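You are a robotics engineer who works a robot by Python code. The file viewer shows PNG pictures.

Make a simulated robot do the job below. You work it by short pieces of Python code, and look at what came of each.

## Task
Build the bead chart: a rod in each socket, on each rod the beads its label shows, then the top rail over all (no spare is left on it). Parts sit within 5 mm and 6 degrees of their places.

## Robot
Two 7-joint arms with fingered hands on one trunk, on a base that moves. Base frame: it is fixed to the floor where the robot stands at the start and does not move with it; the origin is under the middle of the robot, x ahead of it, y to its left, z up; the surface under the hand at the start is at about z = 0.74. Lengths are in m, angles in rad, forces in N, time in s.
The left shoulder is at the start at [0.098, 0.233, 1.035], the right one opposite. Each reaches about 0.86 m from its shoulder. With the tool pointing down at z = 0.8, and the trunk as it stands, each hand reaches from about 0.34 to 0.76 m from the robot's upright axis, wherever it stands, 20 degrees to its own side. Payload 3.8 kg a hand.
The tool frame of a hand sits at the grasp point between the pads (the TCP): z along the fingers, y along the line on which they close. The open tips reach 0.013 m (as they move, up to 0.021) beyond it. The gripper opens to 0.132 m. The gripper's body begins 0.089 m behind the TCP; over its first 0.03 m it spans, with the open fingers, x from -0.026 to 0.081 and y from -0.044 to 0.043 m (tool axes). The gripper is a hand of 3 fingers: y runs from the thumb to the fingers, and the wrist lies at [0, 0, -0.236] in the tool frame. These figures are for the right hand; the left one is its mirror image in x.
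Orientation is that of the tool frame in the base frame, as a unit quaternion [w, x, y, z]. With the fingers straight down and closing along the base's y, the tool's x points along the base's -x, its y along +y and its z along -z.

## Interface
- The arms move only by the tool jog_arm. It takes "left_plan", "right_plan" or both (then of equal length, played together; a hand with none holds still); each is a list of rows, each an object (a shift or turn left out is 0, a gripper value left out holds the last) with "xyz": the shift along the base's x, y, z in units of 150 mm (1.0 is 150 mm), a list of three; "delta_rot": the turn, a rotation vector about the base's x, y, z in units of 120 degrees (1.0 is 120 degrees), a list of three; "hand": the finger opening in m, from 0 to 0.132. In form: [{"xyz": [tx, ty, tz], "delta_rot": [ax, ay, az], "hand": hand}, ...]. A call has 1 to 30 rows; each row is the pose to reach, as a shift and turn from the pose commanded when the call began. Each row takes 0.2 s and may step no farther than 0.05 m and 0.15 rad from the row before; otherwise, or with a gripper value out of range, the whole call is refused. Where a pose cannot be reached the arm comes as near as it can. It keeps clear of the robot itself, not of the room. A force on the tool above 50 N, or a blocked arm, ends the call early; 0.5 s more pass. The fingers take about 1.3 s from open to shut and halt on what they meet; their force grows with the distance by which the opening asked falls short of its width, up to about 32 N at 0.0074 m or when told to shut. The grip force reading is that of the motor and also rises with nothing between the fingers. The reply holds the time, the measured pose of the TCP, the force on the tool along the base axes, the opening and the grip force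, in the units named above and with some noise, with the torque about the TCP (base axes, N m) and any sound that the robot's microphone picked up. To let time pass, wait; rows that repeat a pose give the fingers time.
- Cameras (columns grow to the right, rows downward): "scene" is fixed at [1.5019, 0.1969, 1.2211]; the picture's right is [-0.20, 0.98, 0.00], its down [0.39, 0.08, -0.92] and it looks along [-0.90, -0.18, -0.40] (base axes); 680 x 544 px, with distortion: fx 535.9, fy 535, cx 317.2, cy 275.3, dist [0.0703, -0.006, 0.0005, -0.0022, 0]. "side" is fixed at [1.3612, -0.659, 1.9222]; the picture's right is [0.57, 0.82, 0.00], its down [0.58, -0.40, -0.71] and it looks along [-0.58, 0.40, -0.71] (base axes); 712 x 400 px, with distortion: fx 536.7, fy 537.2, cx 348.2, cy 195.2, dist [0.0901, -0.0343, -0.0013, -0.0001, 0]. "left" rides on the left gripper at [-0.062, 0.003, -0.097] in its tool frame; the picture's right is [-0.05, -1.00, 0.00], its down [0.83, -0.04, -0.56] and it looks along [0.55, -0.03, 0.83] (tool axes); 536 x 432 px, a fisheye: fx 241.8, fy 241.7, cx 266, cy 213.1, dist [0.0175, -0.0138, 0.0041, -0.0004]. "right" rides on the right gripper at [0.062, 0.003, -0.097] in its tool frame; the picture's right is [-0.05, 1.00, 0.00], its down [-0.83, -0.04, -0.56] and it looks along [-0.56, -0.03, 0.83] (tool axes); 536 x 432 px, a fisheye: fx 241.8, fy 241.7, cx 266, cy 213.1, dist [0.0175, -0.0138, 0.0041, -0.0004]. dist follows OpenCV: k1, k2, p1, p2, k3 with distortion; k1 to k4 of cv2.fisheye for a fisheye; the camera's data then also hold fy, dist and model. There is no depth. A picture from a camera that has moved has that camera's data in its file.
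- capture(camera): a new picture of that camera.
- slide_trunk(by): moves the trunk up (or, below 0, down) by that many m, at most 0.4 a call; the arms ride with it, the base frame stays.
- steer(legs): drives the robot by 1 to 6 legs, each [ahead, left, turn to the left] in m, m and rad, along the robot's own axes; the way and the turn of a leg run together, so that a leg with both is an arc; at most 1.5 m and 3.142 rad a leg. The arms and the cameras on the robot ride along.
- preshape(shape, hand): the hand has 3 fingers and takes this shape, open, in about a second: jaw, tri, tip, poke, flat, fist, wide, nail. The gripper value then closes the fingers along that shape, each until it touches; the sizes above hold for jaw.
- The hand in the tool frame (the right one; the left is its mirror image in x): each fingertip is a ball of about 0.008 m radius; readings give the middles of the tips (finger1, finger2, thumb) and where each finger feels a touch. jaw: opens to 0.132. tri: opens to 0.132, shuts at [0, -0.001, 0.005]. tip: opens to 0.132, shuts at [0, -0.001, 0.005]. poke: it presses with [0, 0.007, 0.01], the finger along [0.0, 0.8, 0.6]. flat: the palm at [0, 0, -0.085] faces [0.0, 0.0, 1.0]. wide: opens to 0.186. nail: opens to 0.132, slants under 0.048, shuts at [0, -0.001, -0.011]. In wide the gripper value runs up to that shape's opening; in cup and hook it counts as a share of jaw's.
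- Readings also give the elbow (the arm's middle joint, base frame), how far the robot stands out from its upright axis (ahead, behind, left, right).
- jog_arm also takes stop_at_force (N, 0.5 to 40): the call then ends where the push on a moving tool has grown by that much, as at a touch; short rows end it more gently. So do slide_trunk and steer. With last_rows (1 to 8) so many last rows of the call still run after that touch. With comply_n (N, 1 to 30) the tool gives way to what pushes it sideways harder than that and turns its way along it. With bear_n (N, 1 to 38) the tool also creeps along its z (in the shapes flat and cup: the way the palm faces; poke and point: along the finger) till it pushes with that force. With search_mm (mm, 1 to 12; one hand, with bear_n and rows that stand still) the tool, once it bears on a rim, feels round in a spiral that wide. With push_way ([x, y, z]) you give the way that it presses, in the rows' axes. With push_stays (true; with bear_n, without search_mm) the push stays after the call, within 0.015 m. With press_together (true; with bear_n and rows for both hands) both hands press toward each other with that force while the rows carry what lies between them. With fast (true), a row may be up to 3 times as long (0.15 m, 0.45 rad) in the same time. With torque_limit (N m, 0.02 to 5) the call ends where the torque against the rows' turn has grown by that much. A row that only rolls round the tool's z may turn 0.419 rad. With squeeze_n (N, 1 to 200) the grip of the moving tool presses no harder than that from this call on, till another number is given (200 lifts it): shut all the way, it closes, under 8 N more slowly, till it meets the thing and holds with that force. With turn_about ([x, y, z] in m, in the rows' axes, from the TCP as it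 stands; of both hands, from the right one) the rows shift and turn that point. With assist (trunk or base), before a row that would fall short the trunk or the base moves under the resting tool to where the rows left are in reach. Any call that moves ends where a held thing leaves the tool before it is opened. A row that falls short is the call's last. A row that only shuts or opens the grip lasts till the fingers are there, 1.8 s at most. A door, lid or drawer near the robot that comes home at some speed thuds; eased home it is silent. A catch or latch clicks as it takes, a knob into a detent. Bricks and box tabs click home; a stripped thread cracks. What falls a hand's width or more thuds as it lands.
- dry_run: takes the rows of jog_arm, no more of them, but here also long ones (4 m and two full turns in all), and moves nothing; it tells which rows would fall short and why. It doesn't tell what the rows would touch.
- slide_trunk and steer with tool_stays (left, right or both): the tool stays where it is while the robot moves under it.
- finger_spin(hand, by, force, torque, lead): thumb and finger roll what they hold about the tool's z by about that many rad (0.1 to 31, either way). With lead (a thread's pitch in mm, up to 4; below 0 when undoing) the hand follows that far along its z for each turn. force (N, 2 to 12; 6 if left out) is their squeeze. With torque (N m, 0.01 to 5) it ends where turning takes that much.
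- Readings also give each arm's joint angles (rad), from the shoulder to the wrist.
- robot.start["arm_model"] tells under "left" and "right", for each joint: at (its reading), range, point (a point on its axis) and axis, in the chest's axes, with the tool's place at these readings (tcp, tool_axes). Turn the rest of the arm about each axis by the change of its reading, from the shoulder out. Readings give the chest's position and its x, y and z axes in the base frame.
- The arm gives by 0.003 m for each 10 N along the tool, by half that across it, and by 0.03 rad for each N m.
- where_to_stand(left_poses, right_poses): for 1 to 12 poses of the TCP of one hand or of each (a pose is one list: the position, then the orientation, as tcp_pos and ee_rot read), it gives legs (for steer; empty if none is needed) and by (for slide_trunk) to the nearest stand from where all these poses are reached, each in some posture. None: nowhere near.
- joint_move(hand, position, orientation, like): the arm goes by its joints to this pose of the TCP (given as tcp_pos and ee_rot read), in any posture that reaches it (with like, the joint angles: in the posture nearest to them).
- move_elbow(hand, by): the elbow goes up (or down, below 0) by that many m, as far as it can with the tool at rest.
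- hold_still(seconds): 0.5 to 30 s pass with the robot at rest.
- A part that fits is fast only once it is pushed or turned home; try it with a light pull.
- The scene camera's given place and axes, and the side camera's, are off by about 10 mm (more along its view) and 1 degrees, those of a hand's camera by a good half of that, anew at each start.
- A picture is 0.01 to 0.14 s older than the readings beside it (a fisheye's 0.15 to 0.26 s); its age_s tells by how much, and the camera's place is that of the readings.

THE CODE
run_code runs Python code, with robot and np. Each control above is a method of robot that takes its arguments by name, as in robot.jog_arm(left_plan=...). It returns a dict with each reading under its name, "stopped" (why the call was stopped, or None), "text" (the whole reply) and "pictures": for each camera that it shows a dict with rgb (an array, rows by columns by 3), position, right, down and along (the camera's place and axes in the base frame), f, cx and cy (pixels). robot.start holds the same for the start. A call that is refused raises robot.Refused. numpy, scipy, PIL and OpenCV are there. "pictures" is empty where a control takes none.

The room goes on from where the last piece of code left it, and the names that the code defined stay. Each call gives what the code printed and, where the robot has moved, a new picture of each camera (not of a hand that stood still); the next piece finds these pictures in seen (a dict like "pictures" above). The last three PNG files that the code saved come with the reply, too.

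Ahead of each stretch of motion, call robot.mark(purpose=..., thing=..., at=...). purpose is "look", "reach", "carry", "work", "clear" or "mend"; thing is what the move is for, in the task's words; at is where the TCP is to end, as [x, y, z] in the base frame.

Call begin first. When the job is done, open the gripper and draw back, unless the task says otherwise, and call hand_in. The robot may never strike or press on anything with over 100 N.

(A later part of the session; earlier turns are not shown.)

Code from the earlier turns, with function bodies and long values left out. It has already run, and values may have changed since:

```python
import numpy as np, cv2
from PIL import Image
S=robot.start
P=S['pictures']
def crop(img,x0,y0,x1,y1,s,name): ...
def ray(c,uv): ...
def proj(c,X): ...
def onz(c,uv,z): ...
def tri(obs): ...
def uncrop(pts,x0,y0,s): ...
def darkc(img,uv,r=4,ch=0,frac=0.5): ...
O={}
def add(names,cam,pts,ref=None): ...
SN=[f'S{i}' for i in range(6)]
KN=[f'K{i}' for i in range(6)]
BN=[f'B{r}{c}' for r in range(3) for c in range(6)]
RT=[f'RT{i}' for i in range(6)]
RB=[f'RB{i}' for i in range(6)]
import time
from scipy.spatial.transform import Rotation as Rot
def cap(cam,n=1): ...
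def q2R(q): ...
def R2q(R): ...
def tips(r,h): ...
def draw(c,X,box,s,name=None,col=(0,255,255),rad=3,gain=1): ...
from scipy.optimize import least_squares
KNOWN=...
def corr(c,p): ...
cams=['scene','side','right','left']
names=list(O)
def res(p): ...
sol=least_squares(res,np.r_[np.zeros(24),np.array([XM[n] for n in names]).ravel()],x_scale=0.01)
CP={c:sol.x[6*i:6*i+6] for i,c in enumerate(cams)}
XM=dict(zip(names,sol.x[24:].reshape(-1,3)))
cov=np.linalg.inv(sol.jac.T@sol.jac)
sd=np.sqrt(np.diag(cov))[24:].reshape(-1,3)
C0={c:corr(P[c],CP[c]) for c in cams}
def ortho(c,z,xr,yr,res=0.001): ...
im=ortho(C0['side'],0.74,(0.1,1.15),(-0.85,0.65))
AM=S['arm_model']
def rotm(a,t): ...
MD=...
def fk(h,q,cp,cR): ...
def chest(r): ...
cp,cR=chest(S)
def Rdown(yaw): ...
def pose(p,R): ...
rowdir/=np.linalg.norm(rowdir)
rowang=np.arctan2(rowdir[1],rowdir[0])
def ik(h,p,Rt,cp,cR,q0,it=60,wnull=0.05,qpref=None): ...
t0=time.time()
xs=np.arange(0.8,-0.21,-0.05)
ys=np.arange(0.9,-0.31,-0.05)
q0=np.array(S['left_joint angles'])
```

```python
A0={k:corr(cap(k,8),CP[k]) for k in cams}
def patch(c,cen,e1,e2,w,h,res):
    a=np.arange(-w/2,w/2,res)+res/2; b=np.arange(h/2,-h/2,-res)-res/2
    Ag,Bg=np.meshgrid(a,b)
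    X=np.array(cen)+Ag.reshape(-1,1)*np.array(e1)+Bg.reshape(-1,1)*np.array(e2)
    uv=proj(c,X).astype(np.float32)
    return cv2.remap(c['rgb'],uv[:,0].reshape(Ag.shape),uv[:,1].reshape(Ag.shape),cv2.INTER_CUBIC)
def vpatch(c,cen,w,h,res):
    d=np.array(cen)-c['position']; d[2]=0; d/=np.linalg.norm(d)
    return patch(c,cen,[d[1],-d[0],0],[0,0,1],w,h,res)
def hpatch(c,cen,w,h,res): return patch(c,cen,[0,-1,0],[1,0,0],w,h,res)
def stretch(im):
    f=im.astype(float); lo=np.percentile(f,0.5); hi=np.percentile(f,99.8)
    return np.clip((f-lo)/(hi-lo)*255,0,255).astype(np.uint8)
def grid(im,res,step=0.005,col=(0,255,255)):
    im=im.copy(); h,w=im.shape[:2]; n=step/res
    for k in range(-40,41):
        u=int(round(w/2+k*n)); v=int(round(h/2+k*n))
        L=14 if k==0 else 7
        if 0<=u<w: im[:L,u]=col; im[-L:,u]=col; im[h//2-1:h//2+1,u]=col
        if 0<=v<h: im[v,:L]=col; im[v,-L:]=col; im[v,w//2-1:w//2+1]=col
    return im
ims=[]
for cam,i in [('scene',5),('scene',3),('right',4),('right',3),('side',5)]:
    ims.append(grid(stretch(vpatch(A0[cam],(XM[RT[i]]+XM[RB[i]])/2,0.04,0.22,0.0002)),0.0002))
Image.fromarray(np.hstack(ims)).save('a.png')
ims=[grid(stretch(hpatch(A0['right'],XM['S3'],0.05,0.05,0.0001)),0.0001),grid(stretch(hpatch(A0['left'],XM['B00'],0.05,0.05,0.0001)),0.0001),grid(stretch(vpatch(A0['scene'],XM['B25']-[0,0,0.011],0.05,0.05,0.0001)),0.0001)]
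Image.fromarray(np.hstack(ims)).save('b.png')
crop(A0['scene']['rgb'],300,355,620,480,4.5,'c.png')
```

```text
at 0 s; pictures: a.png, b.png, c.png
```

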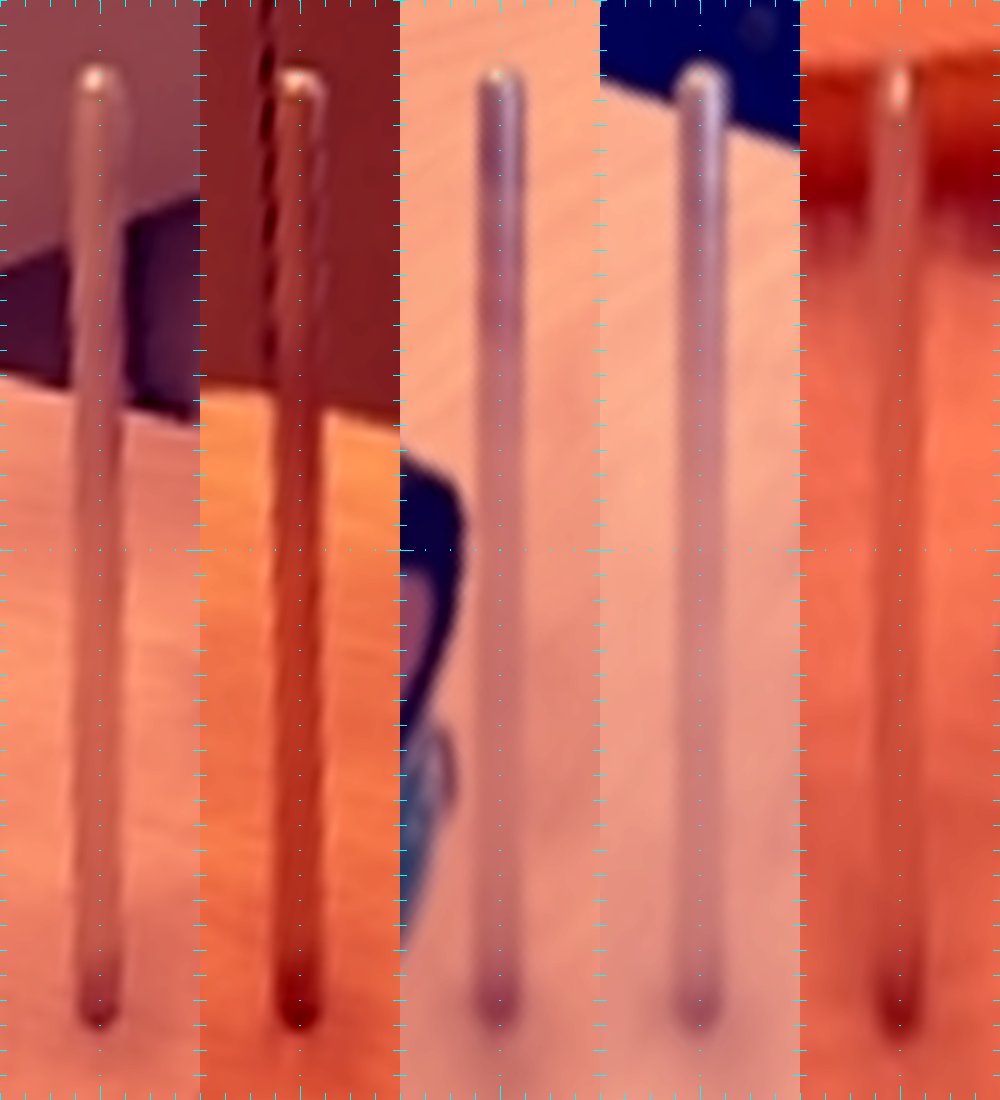

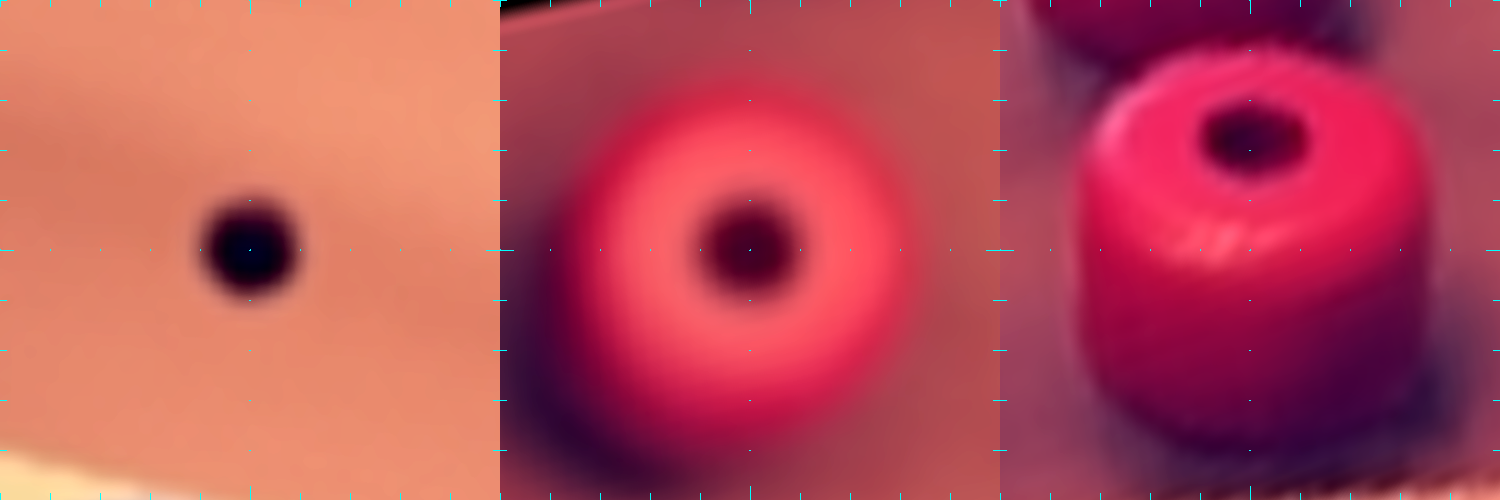

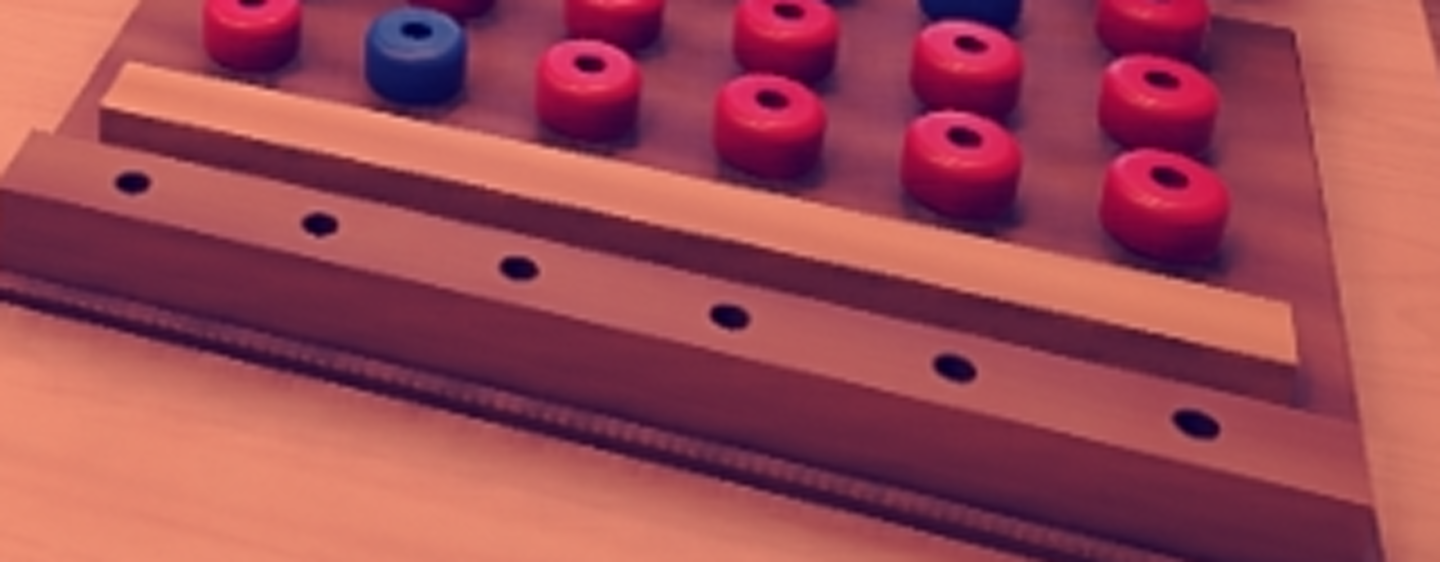

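```python
LAST={'r':S}
CMD={h:[np.array(S[h+'_tcp_pos'],float),Rdown(0)] for h in ['left','right']}
CMD['right'][0]=np.array([0.4056,-0.1698,0.9750]); CMD['left'][0]=np.array([0.4928,0.2491,1.0482])
LOG=[]
def meas(h,r=None):
    r=r or LAST['r']; return np.array(r[h+'_tcp_pos']),q2R(r[h+'_ee_rot'])
def path_pts(pts,blend=0.03,n=24):
    pts=[np.array(p,float) for p in pts]; out=[pts[0]]
    for i in range(1,len(pts)-1):
        a,b,c=pts[i-1],pts[i],pts[i+1]
        bl=blend[i-1] if hasattr(blend,'__len__') else blend
        l1=np.linalg.norm(b-a); l2=np.linalg.norm(c-b)
        if l1<1e-6 or l2<1e-6: continue
        d1=min(bl,l1*(0.5 if i>1 else 0.9)); d2=min(bl,l2*(0.5 if i<len(pts)-2 else 0.9))
        p0=b+(a-b)/l1*d1; p2=b+(c-b)/l2*d2
        for t in np.linspace(0,1,n): out.append((1-t)**2*p0+2*t*(1-t)*b+t*t*p2)
    out.append(pts[-1]); return np.array(out)
def traj(p0,R0,wps,R1=None,hand=None,h0=None,v=0.2,blend=0.03,rot_span=(0,1),hand_span=(0,1),w=0.6,nmin=2,rv=None):
    """smooth list of (p,R,hand), one per 0.2 s"""
    Pp=path_pts([p0]+list(wps),blend); s=np.r_[0,np.cumsum(np.linalg.norm(np.diff(Pp,axis=0),axis=1))]; L=s[-1]
    if rv is None: rv=np.zeros(3) if R1 is None else Rot.from_matrix(R1@R0.T).as_rotvec()
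    for N in range(nmin,200):
        ra=min(2.5,N/2); t=np.linspace(0,N,N*20+1)
        vel=np.minimum(1,np.minimum(t,N-t)/ra); vel=np.sin(vel*np.pi/2)
        u=np.r_[0,np.cumsum((vel[1:]+vel[:-1])/2)]; u=(u/u[-1])[::20]
        fr=np.clip((u-rot_span[0])/(rot_span[1]-rot_span[0]),0,1)
        if rot_span!=(0,1): fr=0.5*fr+0.5*fr*fr*(3-2*fr)
        if np.diff(u).max()*L<=min(v*0.2,0.048)+1e-9 and np.diff(fr).max()*np.linalg.norm(rv)<=min(w*0.2,0.145): break
    out=[]
    for k in range(1,N+1):
        p=np.array([np.interp(u[k]*L,s,Pp[:,j]) for j in range(3)]) if L>1e-9 else np.array(p0)
        R=Rot.from_rotvec(rv*fr[k]).as_matrix()@R0
        g=None
        if hand is not None:
            fh=np.clip((u[k]-hand_span[0])/(hand_span[1]-hand_span[0]),0,1)
            g=hand if h0 is None else h0+(hand-h0)*fh
        out.append((p,R,g))
    return out
def torows(h,tr,base=None):
    p0,R0=base or CMD[h]; rows=[]
    for p,R,g in tr:
        row={'xyz':[float(x) for x in (p-p0)/0.15],'delta_rot':[float(x) for x in Rot.from_matrix(R@R0.T).as_rotvec()/np.radians(120)]}
        if g is not None: row['hand']=float(g)
        rows.append(row)
    return rows
def brief(r,h):
    p,R=meas(h,r); e=Rot.from_matrix(R@CMD[h][1].T).as_rotvec()
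    print(f"t={r['t']} {h} p={p} err_mm={np.round((p-CMD[h][0])*1000,1)} rot_err={np.round(e,3)} F={r[h+'_wrist_force']} T={r[h+'_wrist_torque']} w={r[h+'_grip_width']} gf={r[h+'_grip_force']} stop={r['stopped']}")
    ex=[l for l in r['text'].split('\n') if not l.startswith(('t:','left_tcp','right_tcp','left_ee','right_ee','left_wrist_force:','right_wrist_force:','left_wrist_torque:','right_wrist_torque:','left_grip','right_grip','left_shape','right_shape','left_fingertips','right_fingertips','left_joint','right_joint','left_elbow','right_elbow','trunk travel','robot x','stands out','chest '))]
    if ex: print('   ',' | '.join(ex))
def jog(h,tr,quiet=False,**kw):
    r=robot.jog_arm(**{h+'_plan':torows(h,tr)},**kw); LAST['r']=r; LOG.append((h,tr,kw,{k:v for k,v in r.items() if k!='pictures'}))
    if r['stopped'] or 'bear_n' in kw or 'comply_n' in kw: CMD[h]=[meas(h,r)[0],tr[-1][1]]
    else: CMD[h]=[tr[-1][0].copy(),tr[-1][1].copy()]
    if not quiet: brief(r,h)
    return r
def dry(h,poses):
    r=robot.dry_run(**{h+'_plan':torows(h,[(np.array(p),R,None) for p,R in poses])}); print(r['text']); return r
def mark(purpose,thing,at): robot.mark(purpose=purpose,thing=thing,at=[float(round(x,4)) for x in at])
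ROD=[(XM[RT[i]][:2]+XM[RB[i]][:2])/2 for i in range(6)]
Rr=Rdown(np.radians(-10))
seq=[]
for i in range(5,-1,-1):
    s=XM[SN[i]]
    seq+=[([*ROD[i],0.965],Rr),([*ROD[i],0.912],Rr),([*ROD[i],0.962],Rr),([*s[:2],0.962],Rr),([*s[:2],0.92],Rr)]
r=dry('right',seq[:15]); print(r.keys())
r=dry('right',seq[15:])
```

```text
every row is in reach
right fingertips at the last pose, as now bent (base frame): [[0.363, -0.097, 0.915], [0.387, -0.101, 0.915], [0.349, -0.246, 0.916]]
dict_keys(['stopped', 'text', 'every row is in reach', 'right fingertips at the last pose, as now bent (base frame)', 'pictures'])
every row is in reach
right fingertips at the last pose, as now bent (base frame): [[0.319, -0.273, 0.915], [0.343, -0.278, 0.915], [0.305, -0.422, 0.916]]
at 0 s; pictures: scene, side
```

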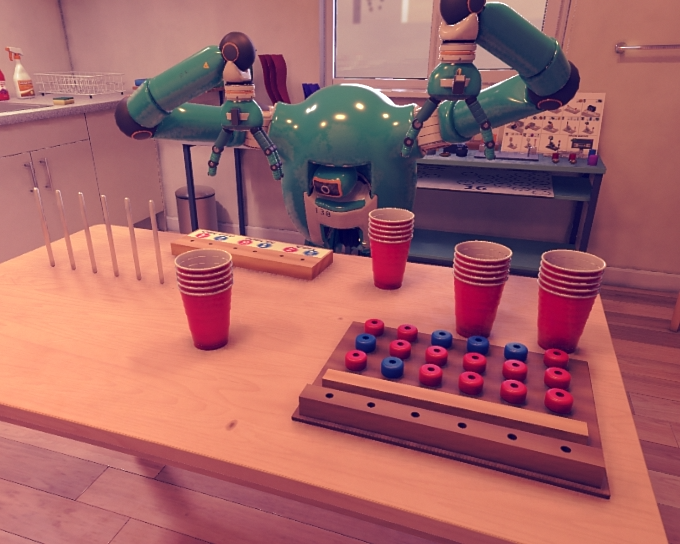

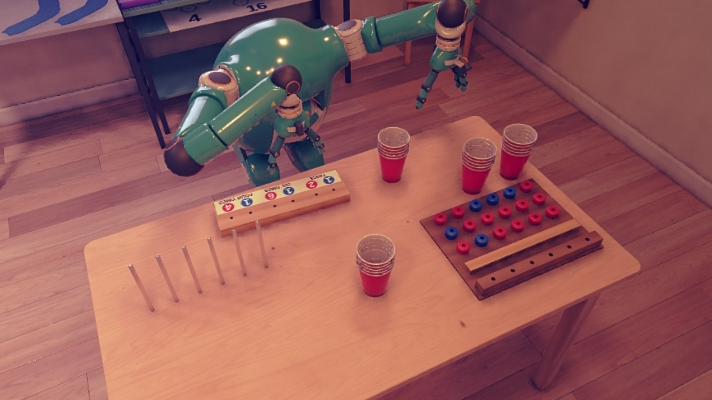

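```python
mark('reach','rod',[*ROD[5],0.912])
r=robot.preshape(shape='tri',hand='right'); LAST['r']=r
print(r['text'])
```

```text
t: 0.9
left_tcp_pos: [0.4928, 0.2491, 1.0484]
left_ee_rot: [0.0, 0.001, 1.0, 0.0]
left_wrist_force: [-0.3, -0.4, 0.4]
left_wrist_torque: [0.02, -0.02, 0.04]
left_grip_width: 0.1319
left_grip_force: 0.2
left_shape: jaw
left_fingertips: [[-0.0112, 0.0734, 0.0051], [0.0117, 0.0738, 0.0044], [0.0001, -0.0747, 0.0043]]
left_joint angles: [2.314, 1.342, -1.108, 1.635, -1.19, 2.011, -0.635]
left_elbow: [0.3134, 0.447, 1.1473]
right_tcp_pos: [0.4061, -0.17, 0.9745]
right_ee_rot: [0.002, 0.0, 1.0, 0.0]
right_wrist_force: [-0.2, 0.5, -0.2]
right_wrist_torque: [0.06, 0.03, -0.01]
right_grip_width: 0.1318
right_grip_force: 0.1
right_shape: tri
right_fingertips: [[0.0116, 0.074, 0.0054], [-0.0124, 0.074, 0.0052], [-0.0005, -0.0742, 0.0035]]
right_joint angles: [1.965, 1.183, -0.705, 2.089, 1.967, -2.011, -0.098]
right_elbow: [0.351, -0.4281, 1.0758]
trunk travel left (down, up): [-0.325, 0.157]
robot x, y, heading: [0.0018, -0.0019, -0.004]
stands out: [0.581, 0.283, 0.517, 0.504]
chest position: [0.0503, -0.0005, 1.0251]
chest axes: [[0.8578, 0.0, -0.5141], [0.0, 1.0, 0.0], [0.5141, 0.0, 0.8578]]
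at 1 s; pictures: scene, side
```

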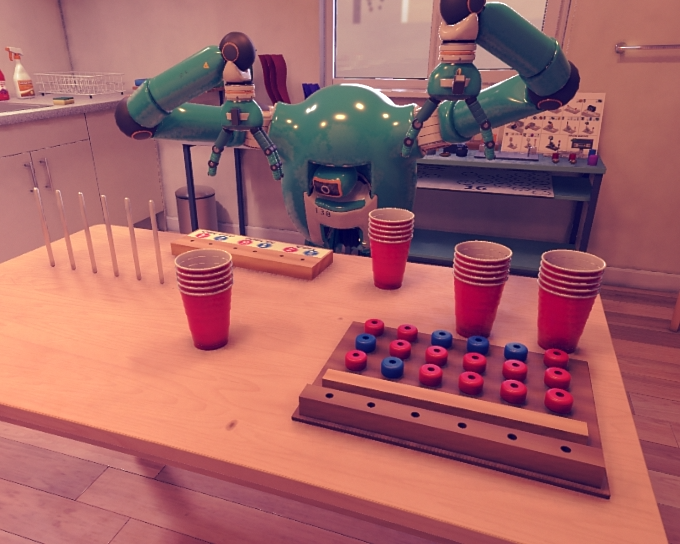

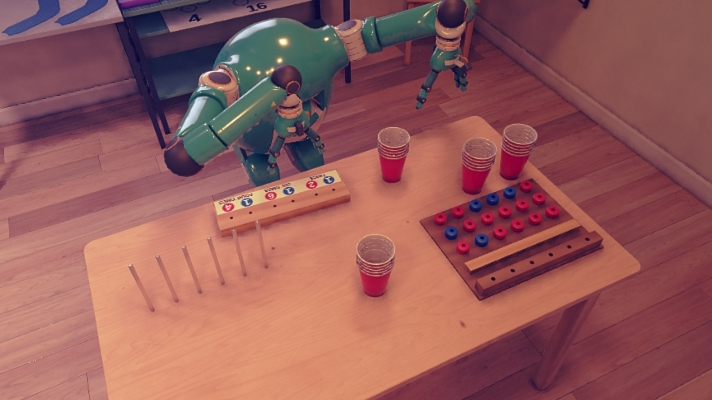

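```python
p0,R0=CMD['right']
tr=traj(p0,R0,[[*ROD[5],0.975],[*ROD[5],0.960]],Rr,hand=0.03,h0=0.132,hand_span=(0,0.7),v=0.18,blend=0.04)
print(len(tr))
r=jog('right',tr)
print(r['text'])
```

```text
8
t=3.0 right p=[ 0.5066 -0.3443  0.9604] err_mm=[ 0.3 -1.   0.4] rot_err=[ 0.003 -0.006  0.   ] F=[0.1, -0.2, 1.1] T=[0.01, 0.01, -0.02] w=0.0348 gf=0.0 stop=None
    right joints allow a turn about the tool's z of: [3.665, -2.269]
t: 3.0
left_tcp_pos: [0.4928, 0.2493, 1.0485]
left_ee_rot: [0.0, 0.001, 1.0, 0.0]
left_wrist_force: [-0.5, 0.1, 0.0]
left_wrist_torque: [-0.01, -0.01, 0.01]
left_grip_width: 0.1319
left_grip_force: 0.0
left_shape: jaw
left_fingertips: [[-0.0112, 0.0734, 0.0051], [0.0117, 0.0738, 0.0044], [0.0001, -0.0747, 0.0043]]
left_joint angles: [2.313, 1.342, -1.108, 1.637, -1.19, 2.007, -0.635]
left_elbow: [0.3134, 0.447, 1.1473]
right_tcp_pos: [0.5066, -0.3443, 0.9604]
right_ee_rot: [0.003, 0.087, 0.996, 0.002]
right_wrist_force: [0.1, -0.2, 1.1]
right_wrist_torque: [0.01, 0.01, -0.02]
right_grip_width: 0.0348
right_grip_force: 0.0
right_shape: tri
right_fingertips: [[0.0122, 0.0243, 0.0051], [-0.0115, 0.0244, 0.0042], [0.0004, -0.0297, 0.0043]]
right_joint angles: [1.977, 1.55, -1.005, 1.7, 1.817, -1.869, -0.716]
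right_elbow: [0.2658, -0.4991, 1.1029]
right joints allow a turn about the tool's z of: [3.665, -2.269]
trunk travel left (down, up): [-0.325, 0.157]
robot x, y, heading: [0.0018, -0.0019, -0.004]
stands out: [0.581, 0.283, 0.517, 0.567]
chest position: [0.0515, -0.0004, 1.0258]
chest axes: [[0.8582, 0.0, -0.5133], [0.0, 1.0, -0.0001], [0.5133, 0.0001, 0.8582]]
at 3 s; pictures: scene, right, side
```

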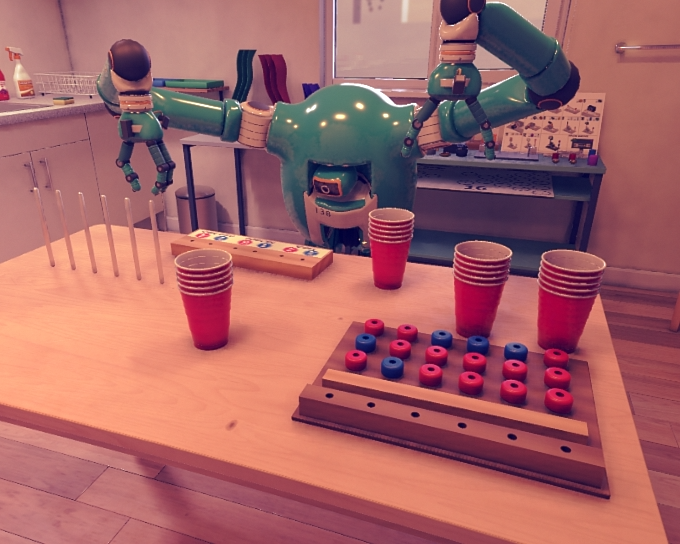

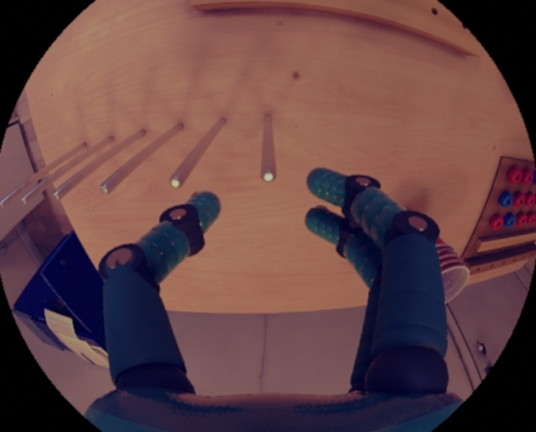

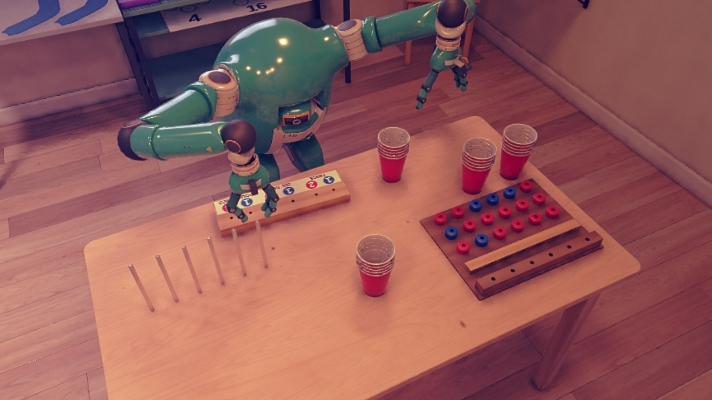

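```python
V1=cap('right',6); V1c=corr(V1,CP['right']); r1=LAST['r']
print(V1['position'],V1['right'],V1['along'])
T=tips(r1,'right')
draw(V1c,np.r_[T,[[*ROD[i],z] for i in range(6) for z in (0.741,0.932)],[XM['kn1']]],(140,60,400,270),5,'a.png',gain=1.6)
a=grid(stretch(vpatch(V1c,[*ROD[5],0.89],0.04,0.1,0.0001)),0.0001)
b=grid(stretch(vpatch(V1c,[*ROD[4],0.89],0.04,0.1,0.0001)),0.0001)
Image.fromarray(np.hstack([a,b])).save('b.png')
sc=corr(cap('scene',6),CP['scene'])
draw(sc,np.r_[T,[[*ROD[i],z] for i in range(6) for z in (0.741,0.932)]],(100,110,200,230),8,'c.png',gain=1.3)
```

```text
[ 0.4442 -0.3315  1.0591] [0.2229 0.9749 0.0036] [ 0.5451 -0.1215 -0.8296]
at 3 s; pictures: a.png, b.png, c.png
```

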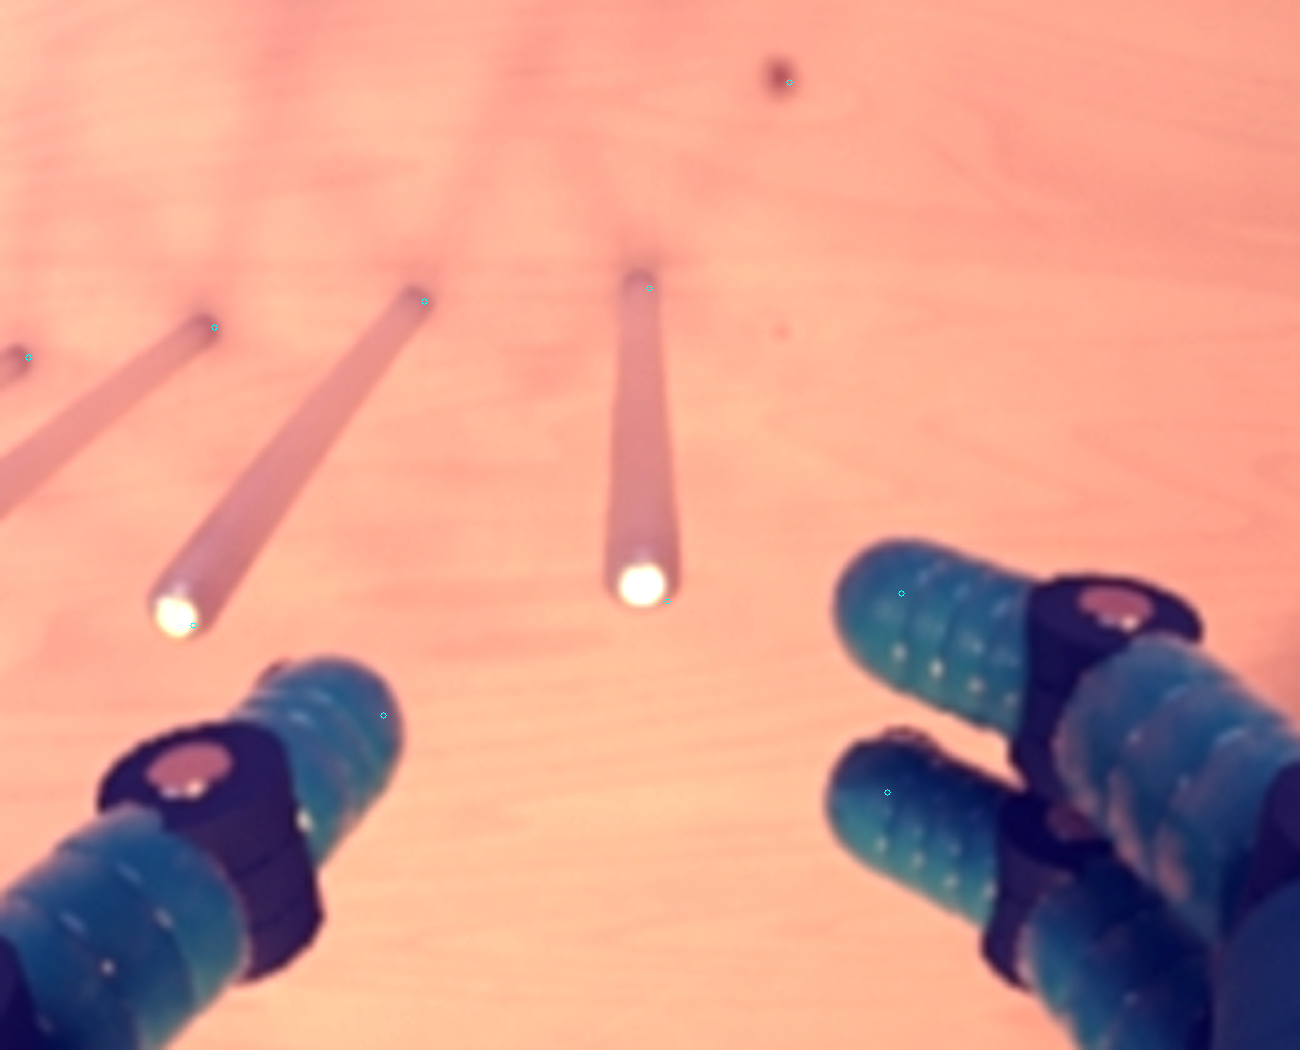

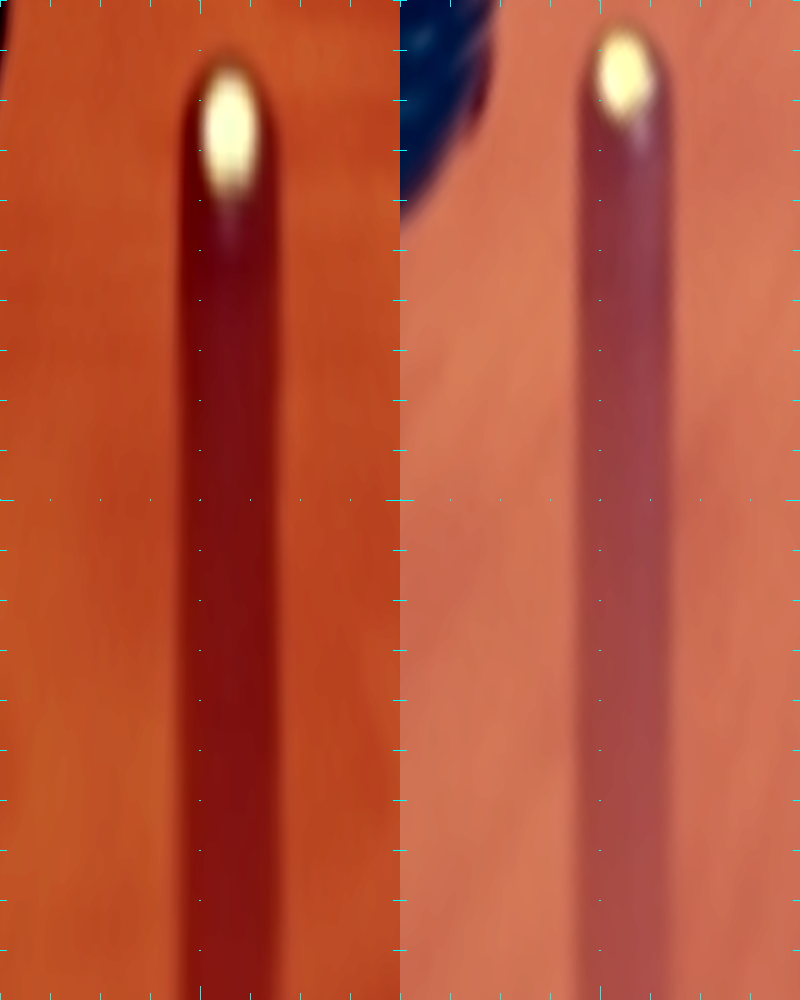

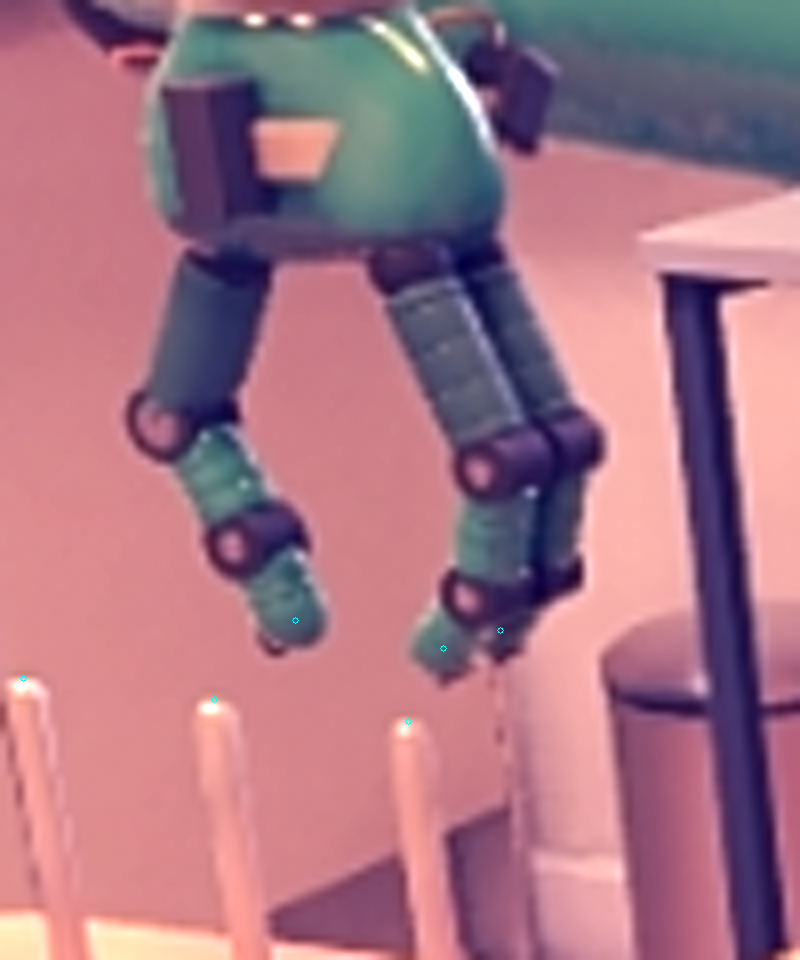

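```python
r=robot.hold_still(seconds=0.5); LAST['r']=r; brief(r,'right'); print(r['right_fingertips'],r['right_joint angles'])
V1=cap('right',6); V1c=corr(V1,CP['right']); r1=LAST['r']
print(V1['position'],V1['right'],V1['along'],V1['age_s'])
T=tips(r1,'right')
draw(V1c,np.r_[T,[[*ROD[i],z] for i in range(6) for z in (0.741,0.932)],[XM['kn1']]],(140,60,400,270),5,'a.png',gain=1.6)
draw(V1c,np.array([XM[n] for n in SN+BN]),(0,0,536,300),2.8,'b.png',gain=1.5)
```

```text
t=3.5 right p=[ 0.5064 -0.3443  0.9603] err_mm=[ 0.1 -1.   0.3] rot_err=[ 0.001 -0.006  0.   ] F=[0.0, -0.6, -0.1] T=[-0.01, 0.02, 0.02] w=0.0265 gf=0.1 stop=None
    left_mean force: [0.21, -0.27, 0.1] | right_mean force: [0.11, 0.31, 0.19]
[[0.012, 0.019, 0.005], [-0.0125, 0.019, 0.0049], [-0.0006, -0.0211, 0.0031]] [1.977, 1.55, -1.005, 1.702, 1.817, -1.869, -0.714]
[ 0.444  -0.3314  1.059 ] [0.2229 0.9749 0.0031] [ 0.5454 -0.1221 -0.8293] 0.176
at 3 s; pictures: scene, right, side, a.png, b.png
```

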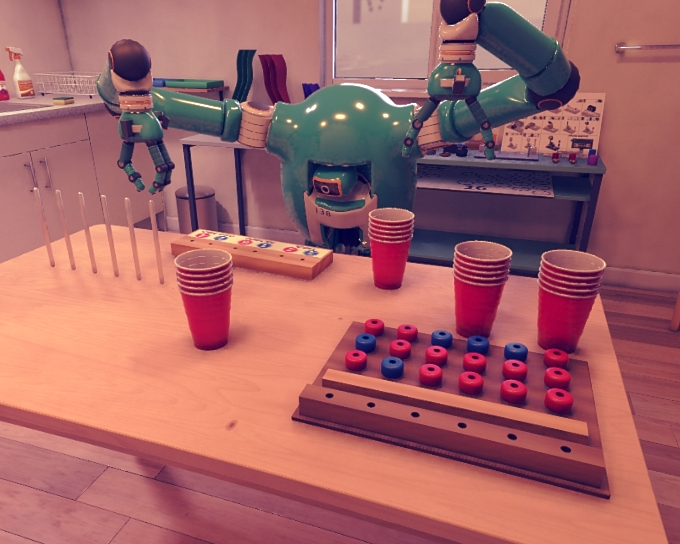

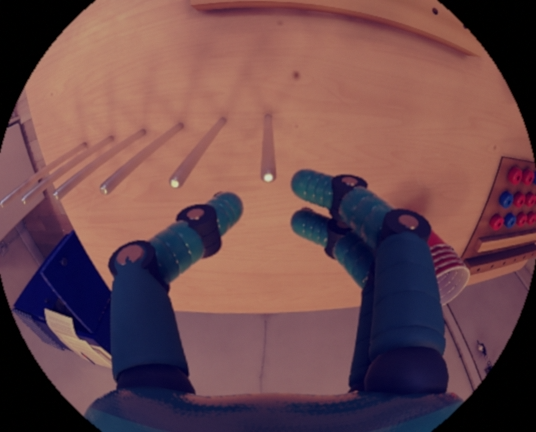

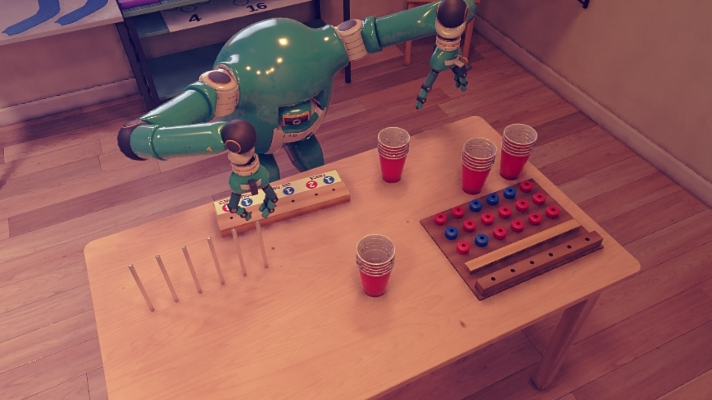

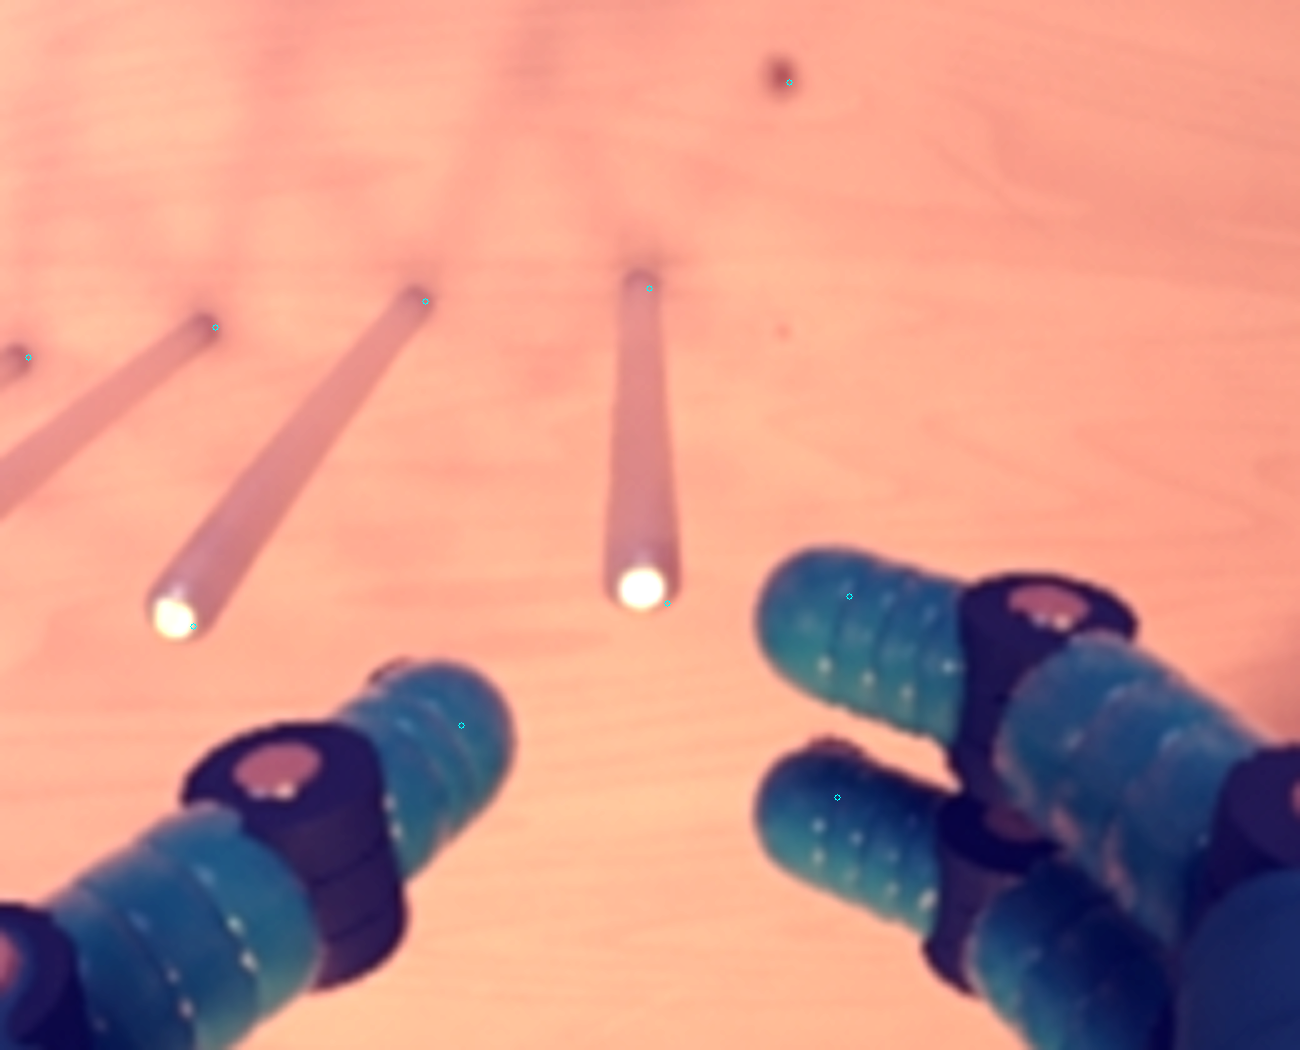

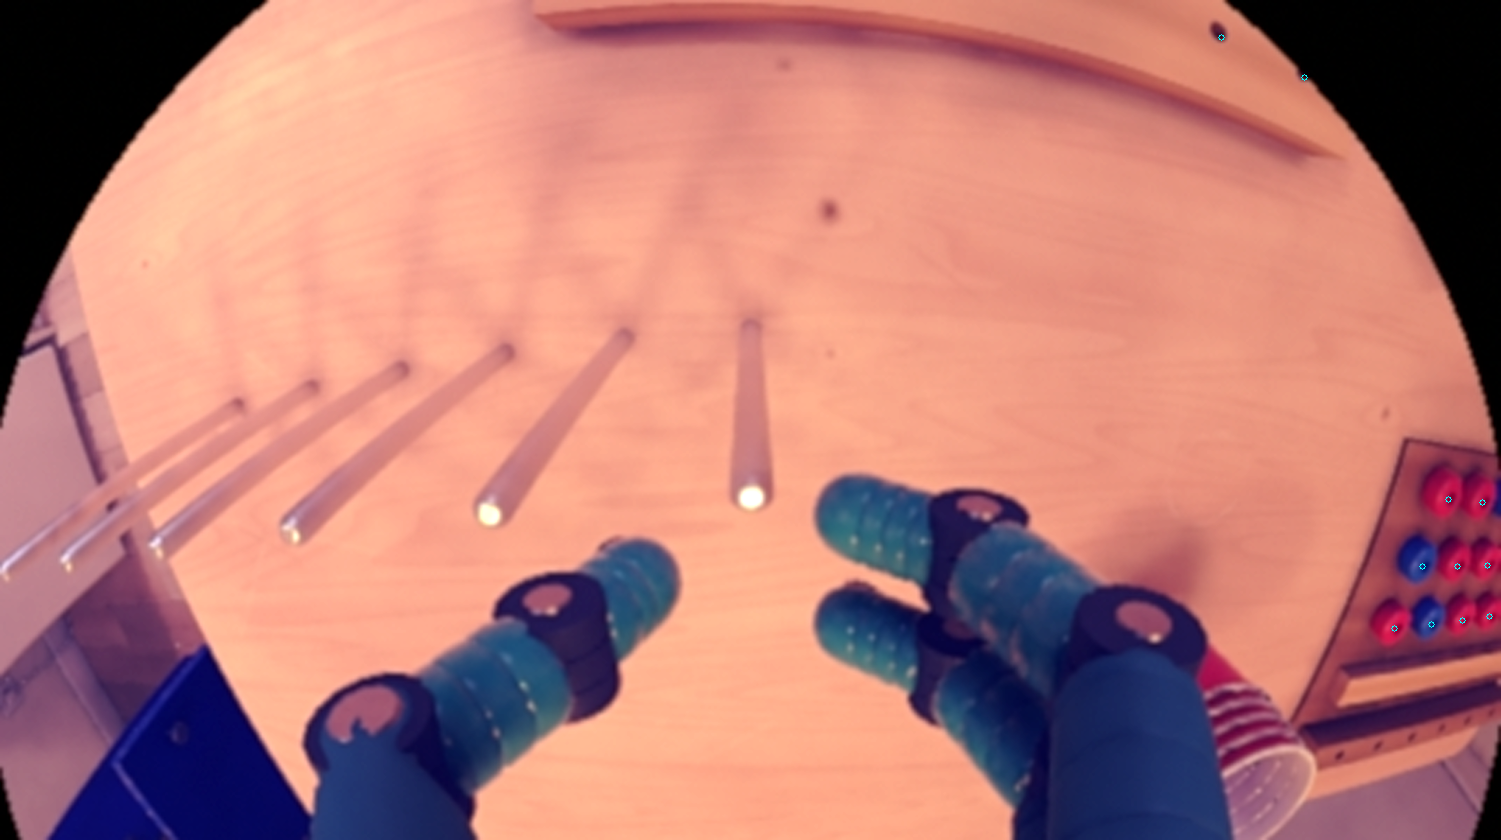

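```python
def Rside(psi,phi):
    psi,phi=np.radians([psi,phi])
    z=np.array([np.cos(phi)*np.cos(psi),np.cos(phi)*np.sin(psi),-np.sin(phi)])
    x=np.array([np.sin(phi)*np.cos(psi),np.sin(phi)*np.sin(psi),np.cos(phi)])
    return np.stack([x,np.cross(z,x),z],1)
cp,cR=chest(LAST['r'])
def sols(h,p,R,cp,cR,n=30,seed=0):
    m=MD[h]; rg=np.random.default_rng(seed); out=[]
    for k in range(n):
        q,e,er,pts=ik(h,np.array(p),R,cp,cR,m['lo']+(m['hi']-m['lo'])*(0.1+0.8*rg.random(7)),it=60)
        if e<5e-4 and er<3e-3: out.append((np.minimum(q-m['lo'],m['hi']-q).min(),q,pts))
    return sorted(out,key=lambda t:-t[0])
for nm,p,psis in [('R0',[*ROD[0],0.905],(-10,10,25)),('R3',[*ROD[3],0.905],(0,25,45)),('R5',[*ROD[5],0.905],(25,45,60)),('S5',[*XM['S5'][:2],0.95],(50,65,76,90)),('S3',[*XM['S3'][:2],0.95],(50,65,76,90)),('S0',[*XM['S0'][:2],0.95],(50,65,76,90))]:
    for psi in psis:
        s=sols('right',p,Rside(psi,15),cp,cR,n=24)
        print(nm,psi,len(s),[(round(a,2),np.round(q,2).tolist(),np.round(pts[3],2).tolist()) for a,q,pts in s[:2]])
```

```text
R0 -10 21 [(np.float64(0.56), [-0.31, 1.02, 0.95, 1.95, -1.91, 0.43, -1.5], [-0.05, -0.53, 0.92]), (np.float64(0.55), [-0.01, 0.85, 1.01, 1.96, -1.93, 0.75, -1.7], [-0.02, -0.5, 0.84])]
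R0 10 22 [(np.float64(0.8), [0.27, 0.84, 1.16, 1.64, 1.62, -1.21, 0.83], [0.05, -0.5, 0.81]), (np.float64(0.76), [0.31, 0.82, 1.18, 1.64, 1.59, -1.25, 0.83], [0.06, -0.49, 0.81])]
R0 25 23 [(np.float64(0.69), [0.07, 1.1, 0.98, 1.32, 2.18, -1.2, 0.44], [0.03, -0.54, 0.89]), (np.float64(0.62), [0.02, 1.13, 0.96, 1.32, 2.24, -1.16, 0.41], [0.03, -0.55, 0.91])]
R3 0 21 [(np.float64(0.17), [-0.23, 1.09, 0.76, 2.34, 0.64, -0.57, 2.27], [-0.03, -0.54, 0.92]), (np.float64(0.17), [-0.13, 1.0, 0.76, 2.35, -2.4, 0.65, -1.05], [-0.02, -0.53, 0.89])]
R3 25 23 [(np.float64(0.5), [-0.09, 1.04, 0.83, 2.01, -1.22, 0.69, -2.25], [-0.01, -0.53, 0.89]), (np.float64(0.49), [0.31, 0.74, 0.95, 2.03, -1.55, 1.18, -2.13], [0.06, -0.47, 0.79])]
R3 45 22 [(np.float64(0.56), [0.43, 0.88, 0.9, 1.69, 1.9, -1.45, 0.68], [0.1, -0.5, 0.81]), (np.float64(0.53), [0.45, 0.86, 0.91, 1.69, 1.88, -1.47, 0.69], [0.11, -0.49, 0.81])]
R5 25 23 [(np.float64(0.24), [-0.67, 1.56, 0.87, 2.27, -0.55, -0.13, -2.64], [0.04, -0.56, 1.06]), (np.float64(0.23), [-0.39, 1.45, 0.71, 2.28, 0.71, -0.15, 2.32], [0.03, -0.57, 1.01])]
R5 45 22 [(np.float64(0.5), [0.11, 1.18, 0.58, 2.01, -1.03, 0.74, -2.41], [0.06, -0.55, 0.9]), (np.float64(0.5), [0.13, 1.15, 0.58, 2.02, -1.07, 0.77, -2.38], [0.06, -0.54, 0.89])]
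R5 60 21 [(np.float64(0.62), [0.54, 0.91, 0.63, 1.79, 1.97, -1.39, 0.69], [0.14, -0.49, 0.82]), (np.float64(0.52), [0.49, 0.97, 0.59, 1.78, -1.11, 1.31, -2.48], [0.13, -0.51, 0.83])]
S5 50 0 []
S5 65 0 []
S5 76 17 [(np.float64(0.11), [-0.7, 2.11, 1.11, 2.4, 0.77, 0.19, 2.39], [0.21, -0.51, 1.12]), (np.float64(0.02), [0.82, 0.82, 0.07, 2.49, 1.55, -1.09, 1.4], [0.22, -0.45, 0.8])]
S5 90 20 [(np.float64(0.3), [-0.42, 2.27, 0.77, 2.21, 0.57, 0.57, 2.57], [0.23, -0.48, 1.16]), (np.float64(0.22), [0.92, 0.69, 0.1, 2.3, 1.79, -1.32, 1.14], [0.25, -0.41, 0.79])]
S3 50 0 []
S3 65 8 [(np.float64(0.0), [-0.71, 1.54, 1.07, 2.51, -0.24, 0.36, -3.0], [0.04, -0.56, 1.07]), (np.float64(0.0), [-0.95, 1.58, 1.24, 2.51, 0.02, 0.35, 3.0], [0.04, -0.56, 1.1])]
S3 76 22 [(np.float64(0.11), [0.09, 1.3, 0.58, 2.4, 2.37, -0.81, 0.68], [0.07, -0.56, 0.94]), (np.float64(0.11), [0.2, 1.18, 0.56, 2.41, -0.89, 0.92, -2.33], [0.08, -0.55, 0.9])]
S3 90 22 [(np.float64(0.28), [0.41, 1.24, 0.38, 2.23, 2.43, -1.12, 0.61], [0.12, -0.54, 0.9]), (np.float64(0.28), [0.45, 1.17, 0.39, 2.23, -0.77, 1.17, -2.47], [0.13, -0.53, 0.88])]
S0 50 18 [(np.float64(0.19), [-0.44, 0.85, 1.16, 2.32, -0.69, 1.03, -2.58], [-0.11, -0.5, 0.92]), (np.float64(0.19), [-0.27, 0.78, 1.18, 2.33, -0.81, 1.15, -2.43], [-0.09, -0.49, 0.88])]
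S0 65 22 [(np.float64(0.37), [-0.07, 0.88, 1.09, 2.15, -0.74, 1.42, -2.49], [-0.03, -0.51, 0.86]), (np.float64(0.31), [0.27, 0.72, 1.16, 2.16, 2.24, -1.7, 0.91], [0.04, -0.47, 0.79])]
S0 76 22 [(np.float64(0.43), [0.04, 0.97, 1.0, 2.02, -0.68, 1.57, -2.56], [0.01, -0.52, 0.86]), (np.float64(0.23), [0.32, 0.82, 1.05, 2.03, 2.34, -1.78, 0.81], [0.06, -0.49, 0.8])]
S0 90 23 [(np.float64(0.27), [1.88, 2.28, -1.78, 1.91, -0.03, 1.49, 2.74], [0.04, -0.54, 1.12]), (np.float64(0.25), [0.2, 1.06, 0.85, 1.88, -0.61, 1.76, -2.63], [0.06, -0.53, 0.87])]
at 3 s; pictures: none, as the robot has not moved
```

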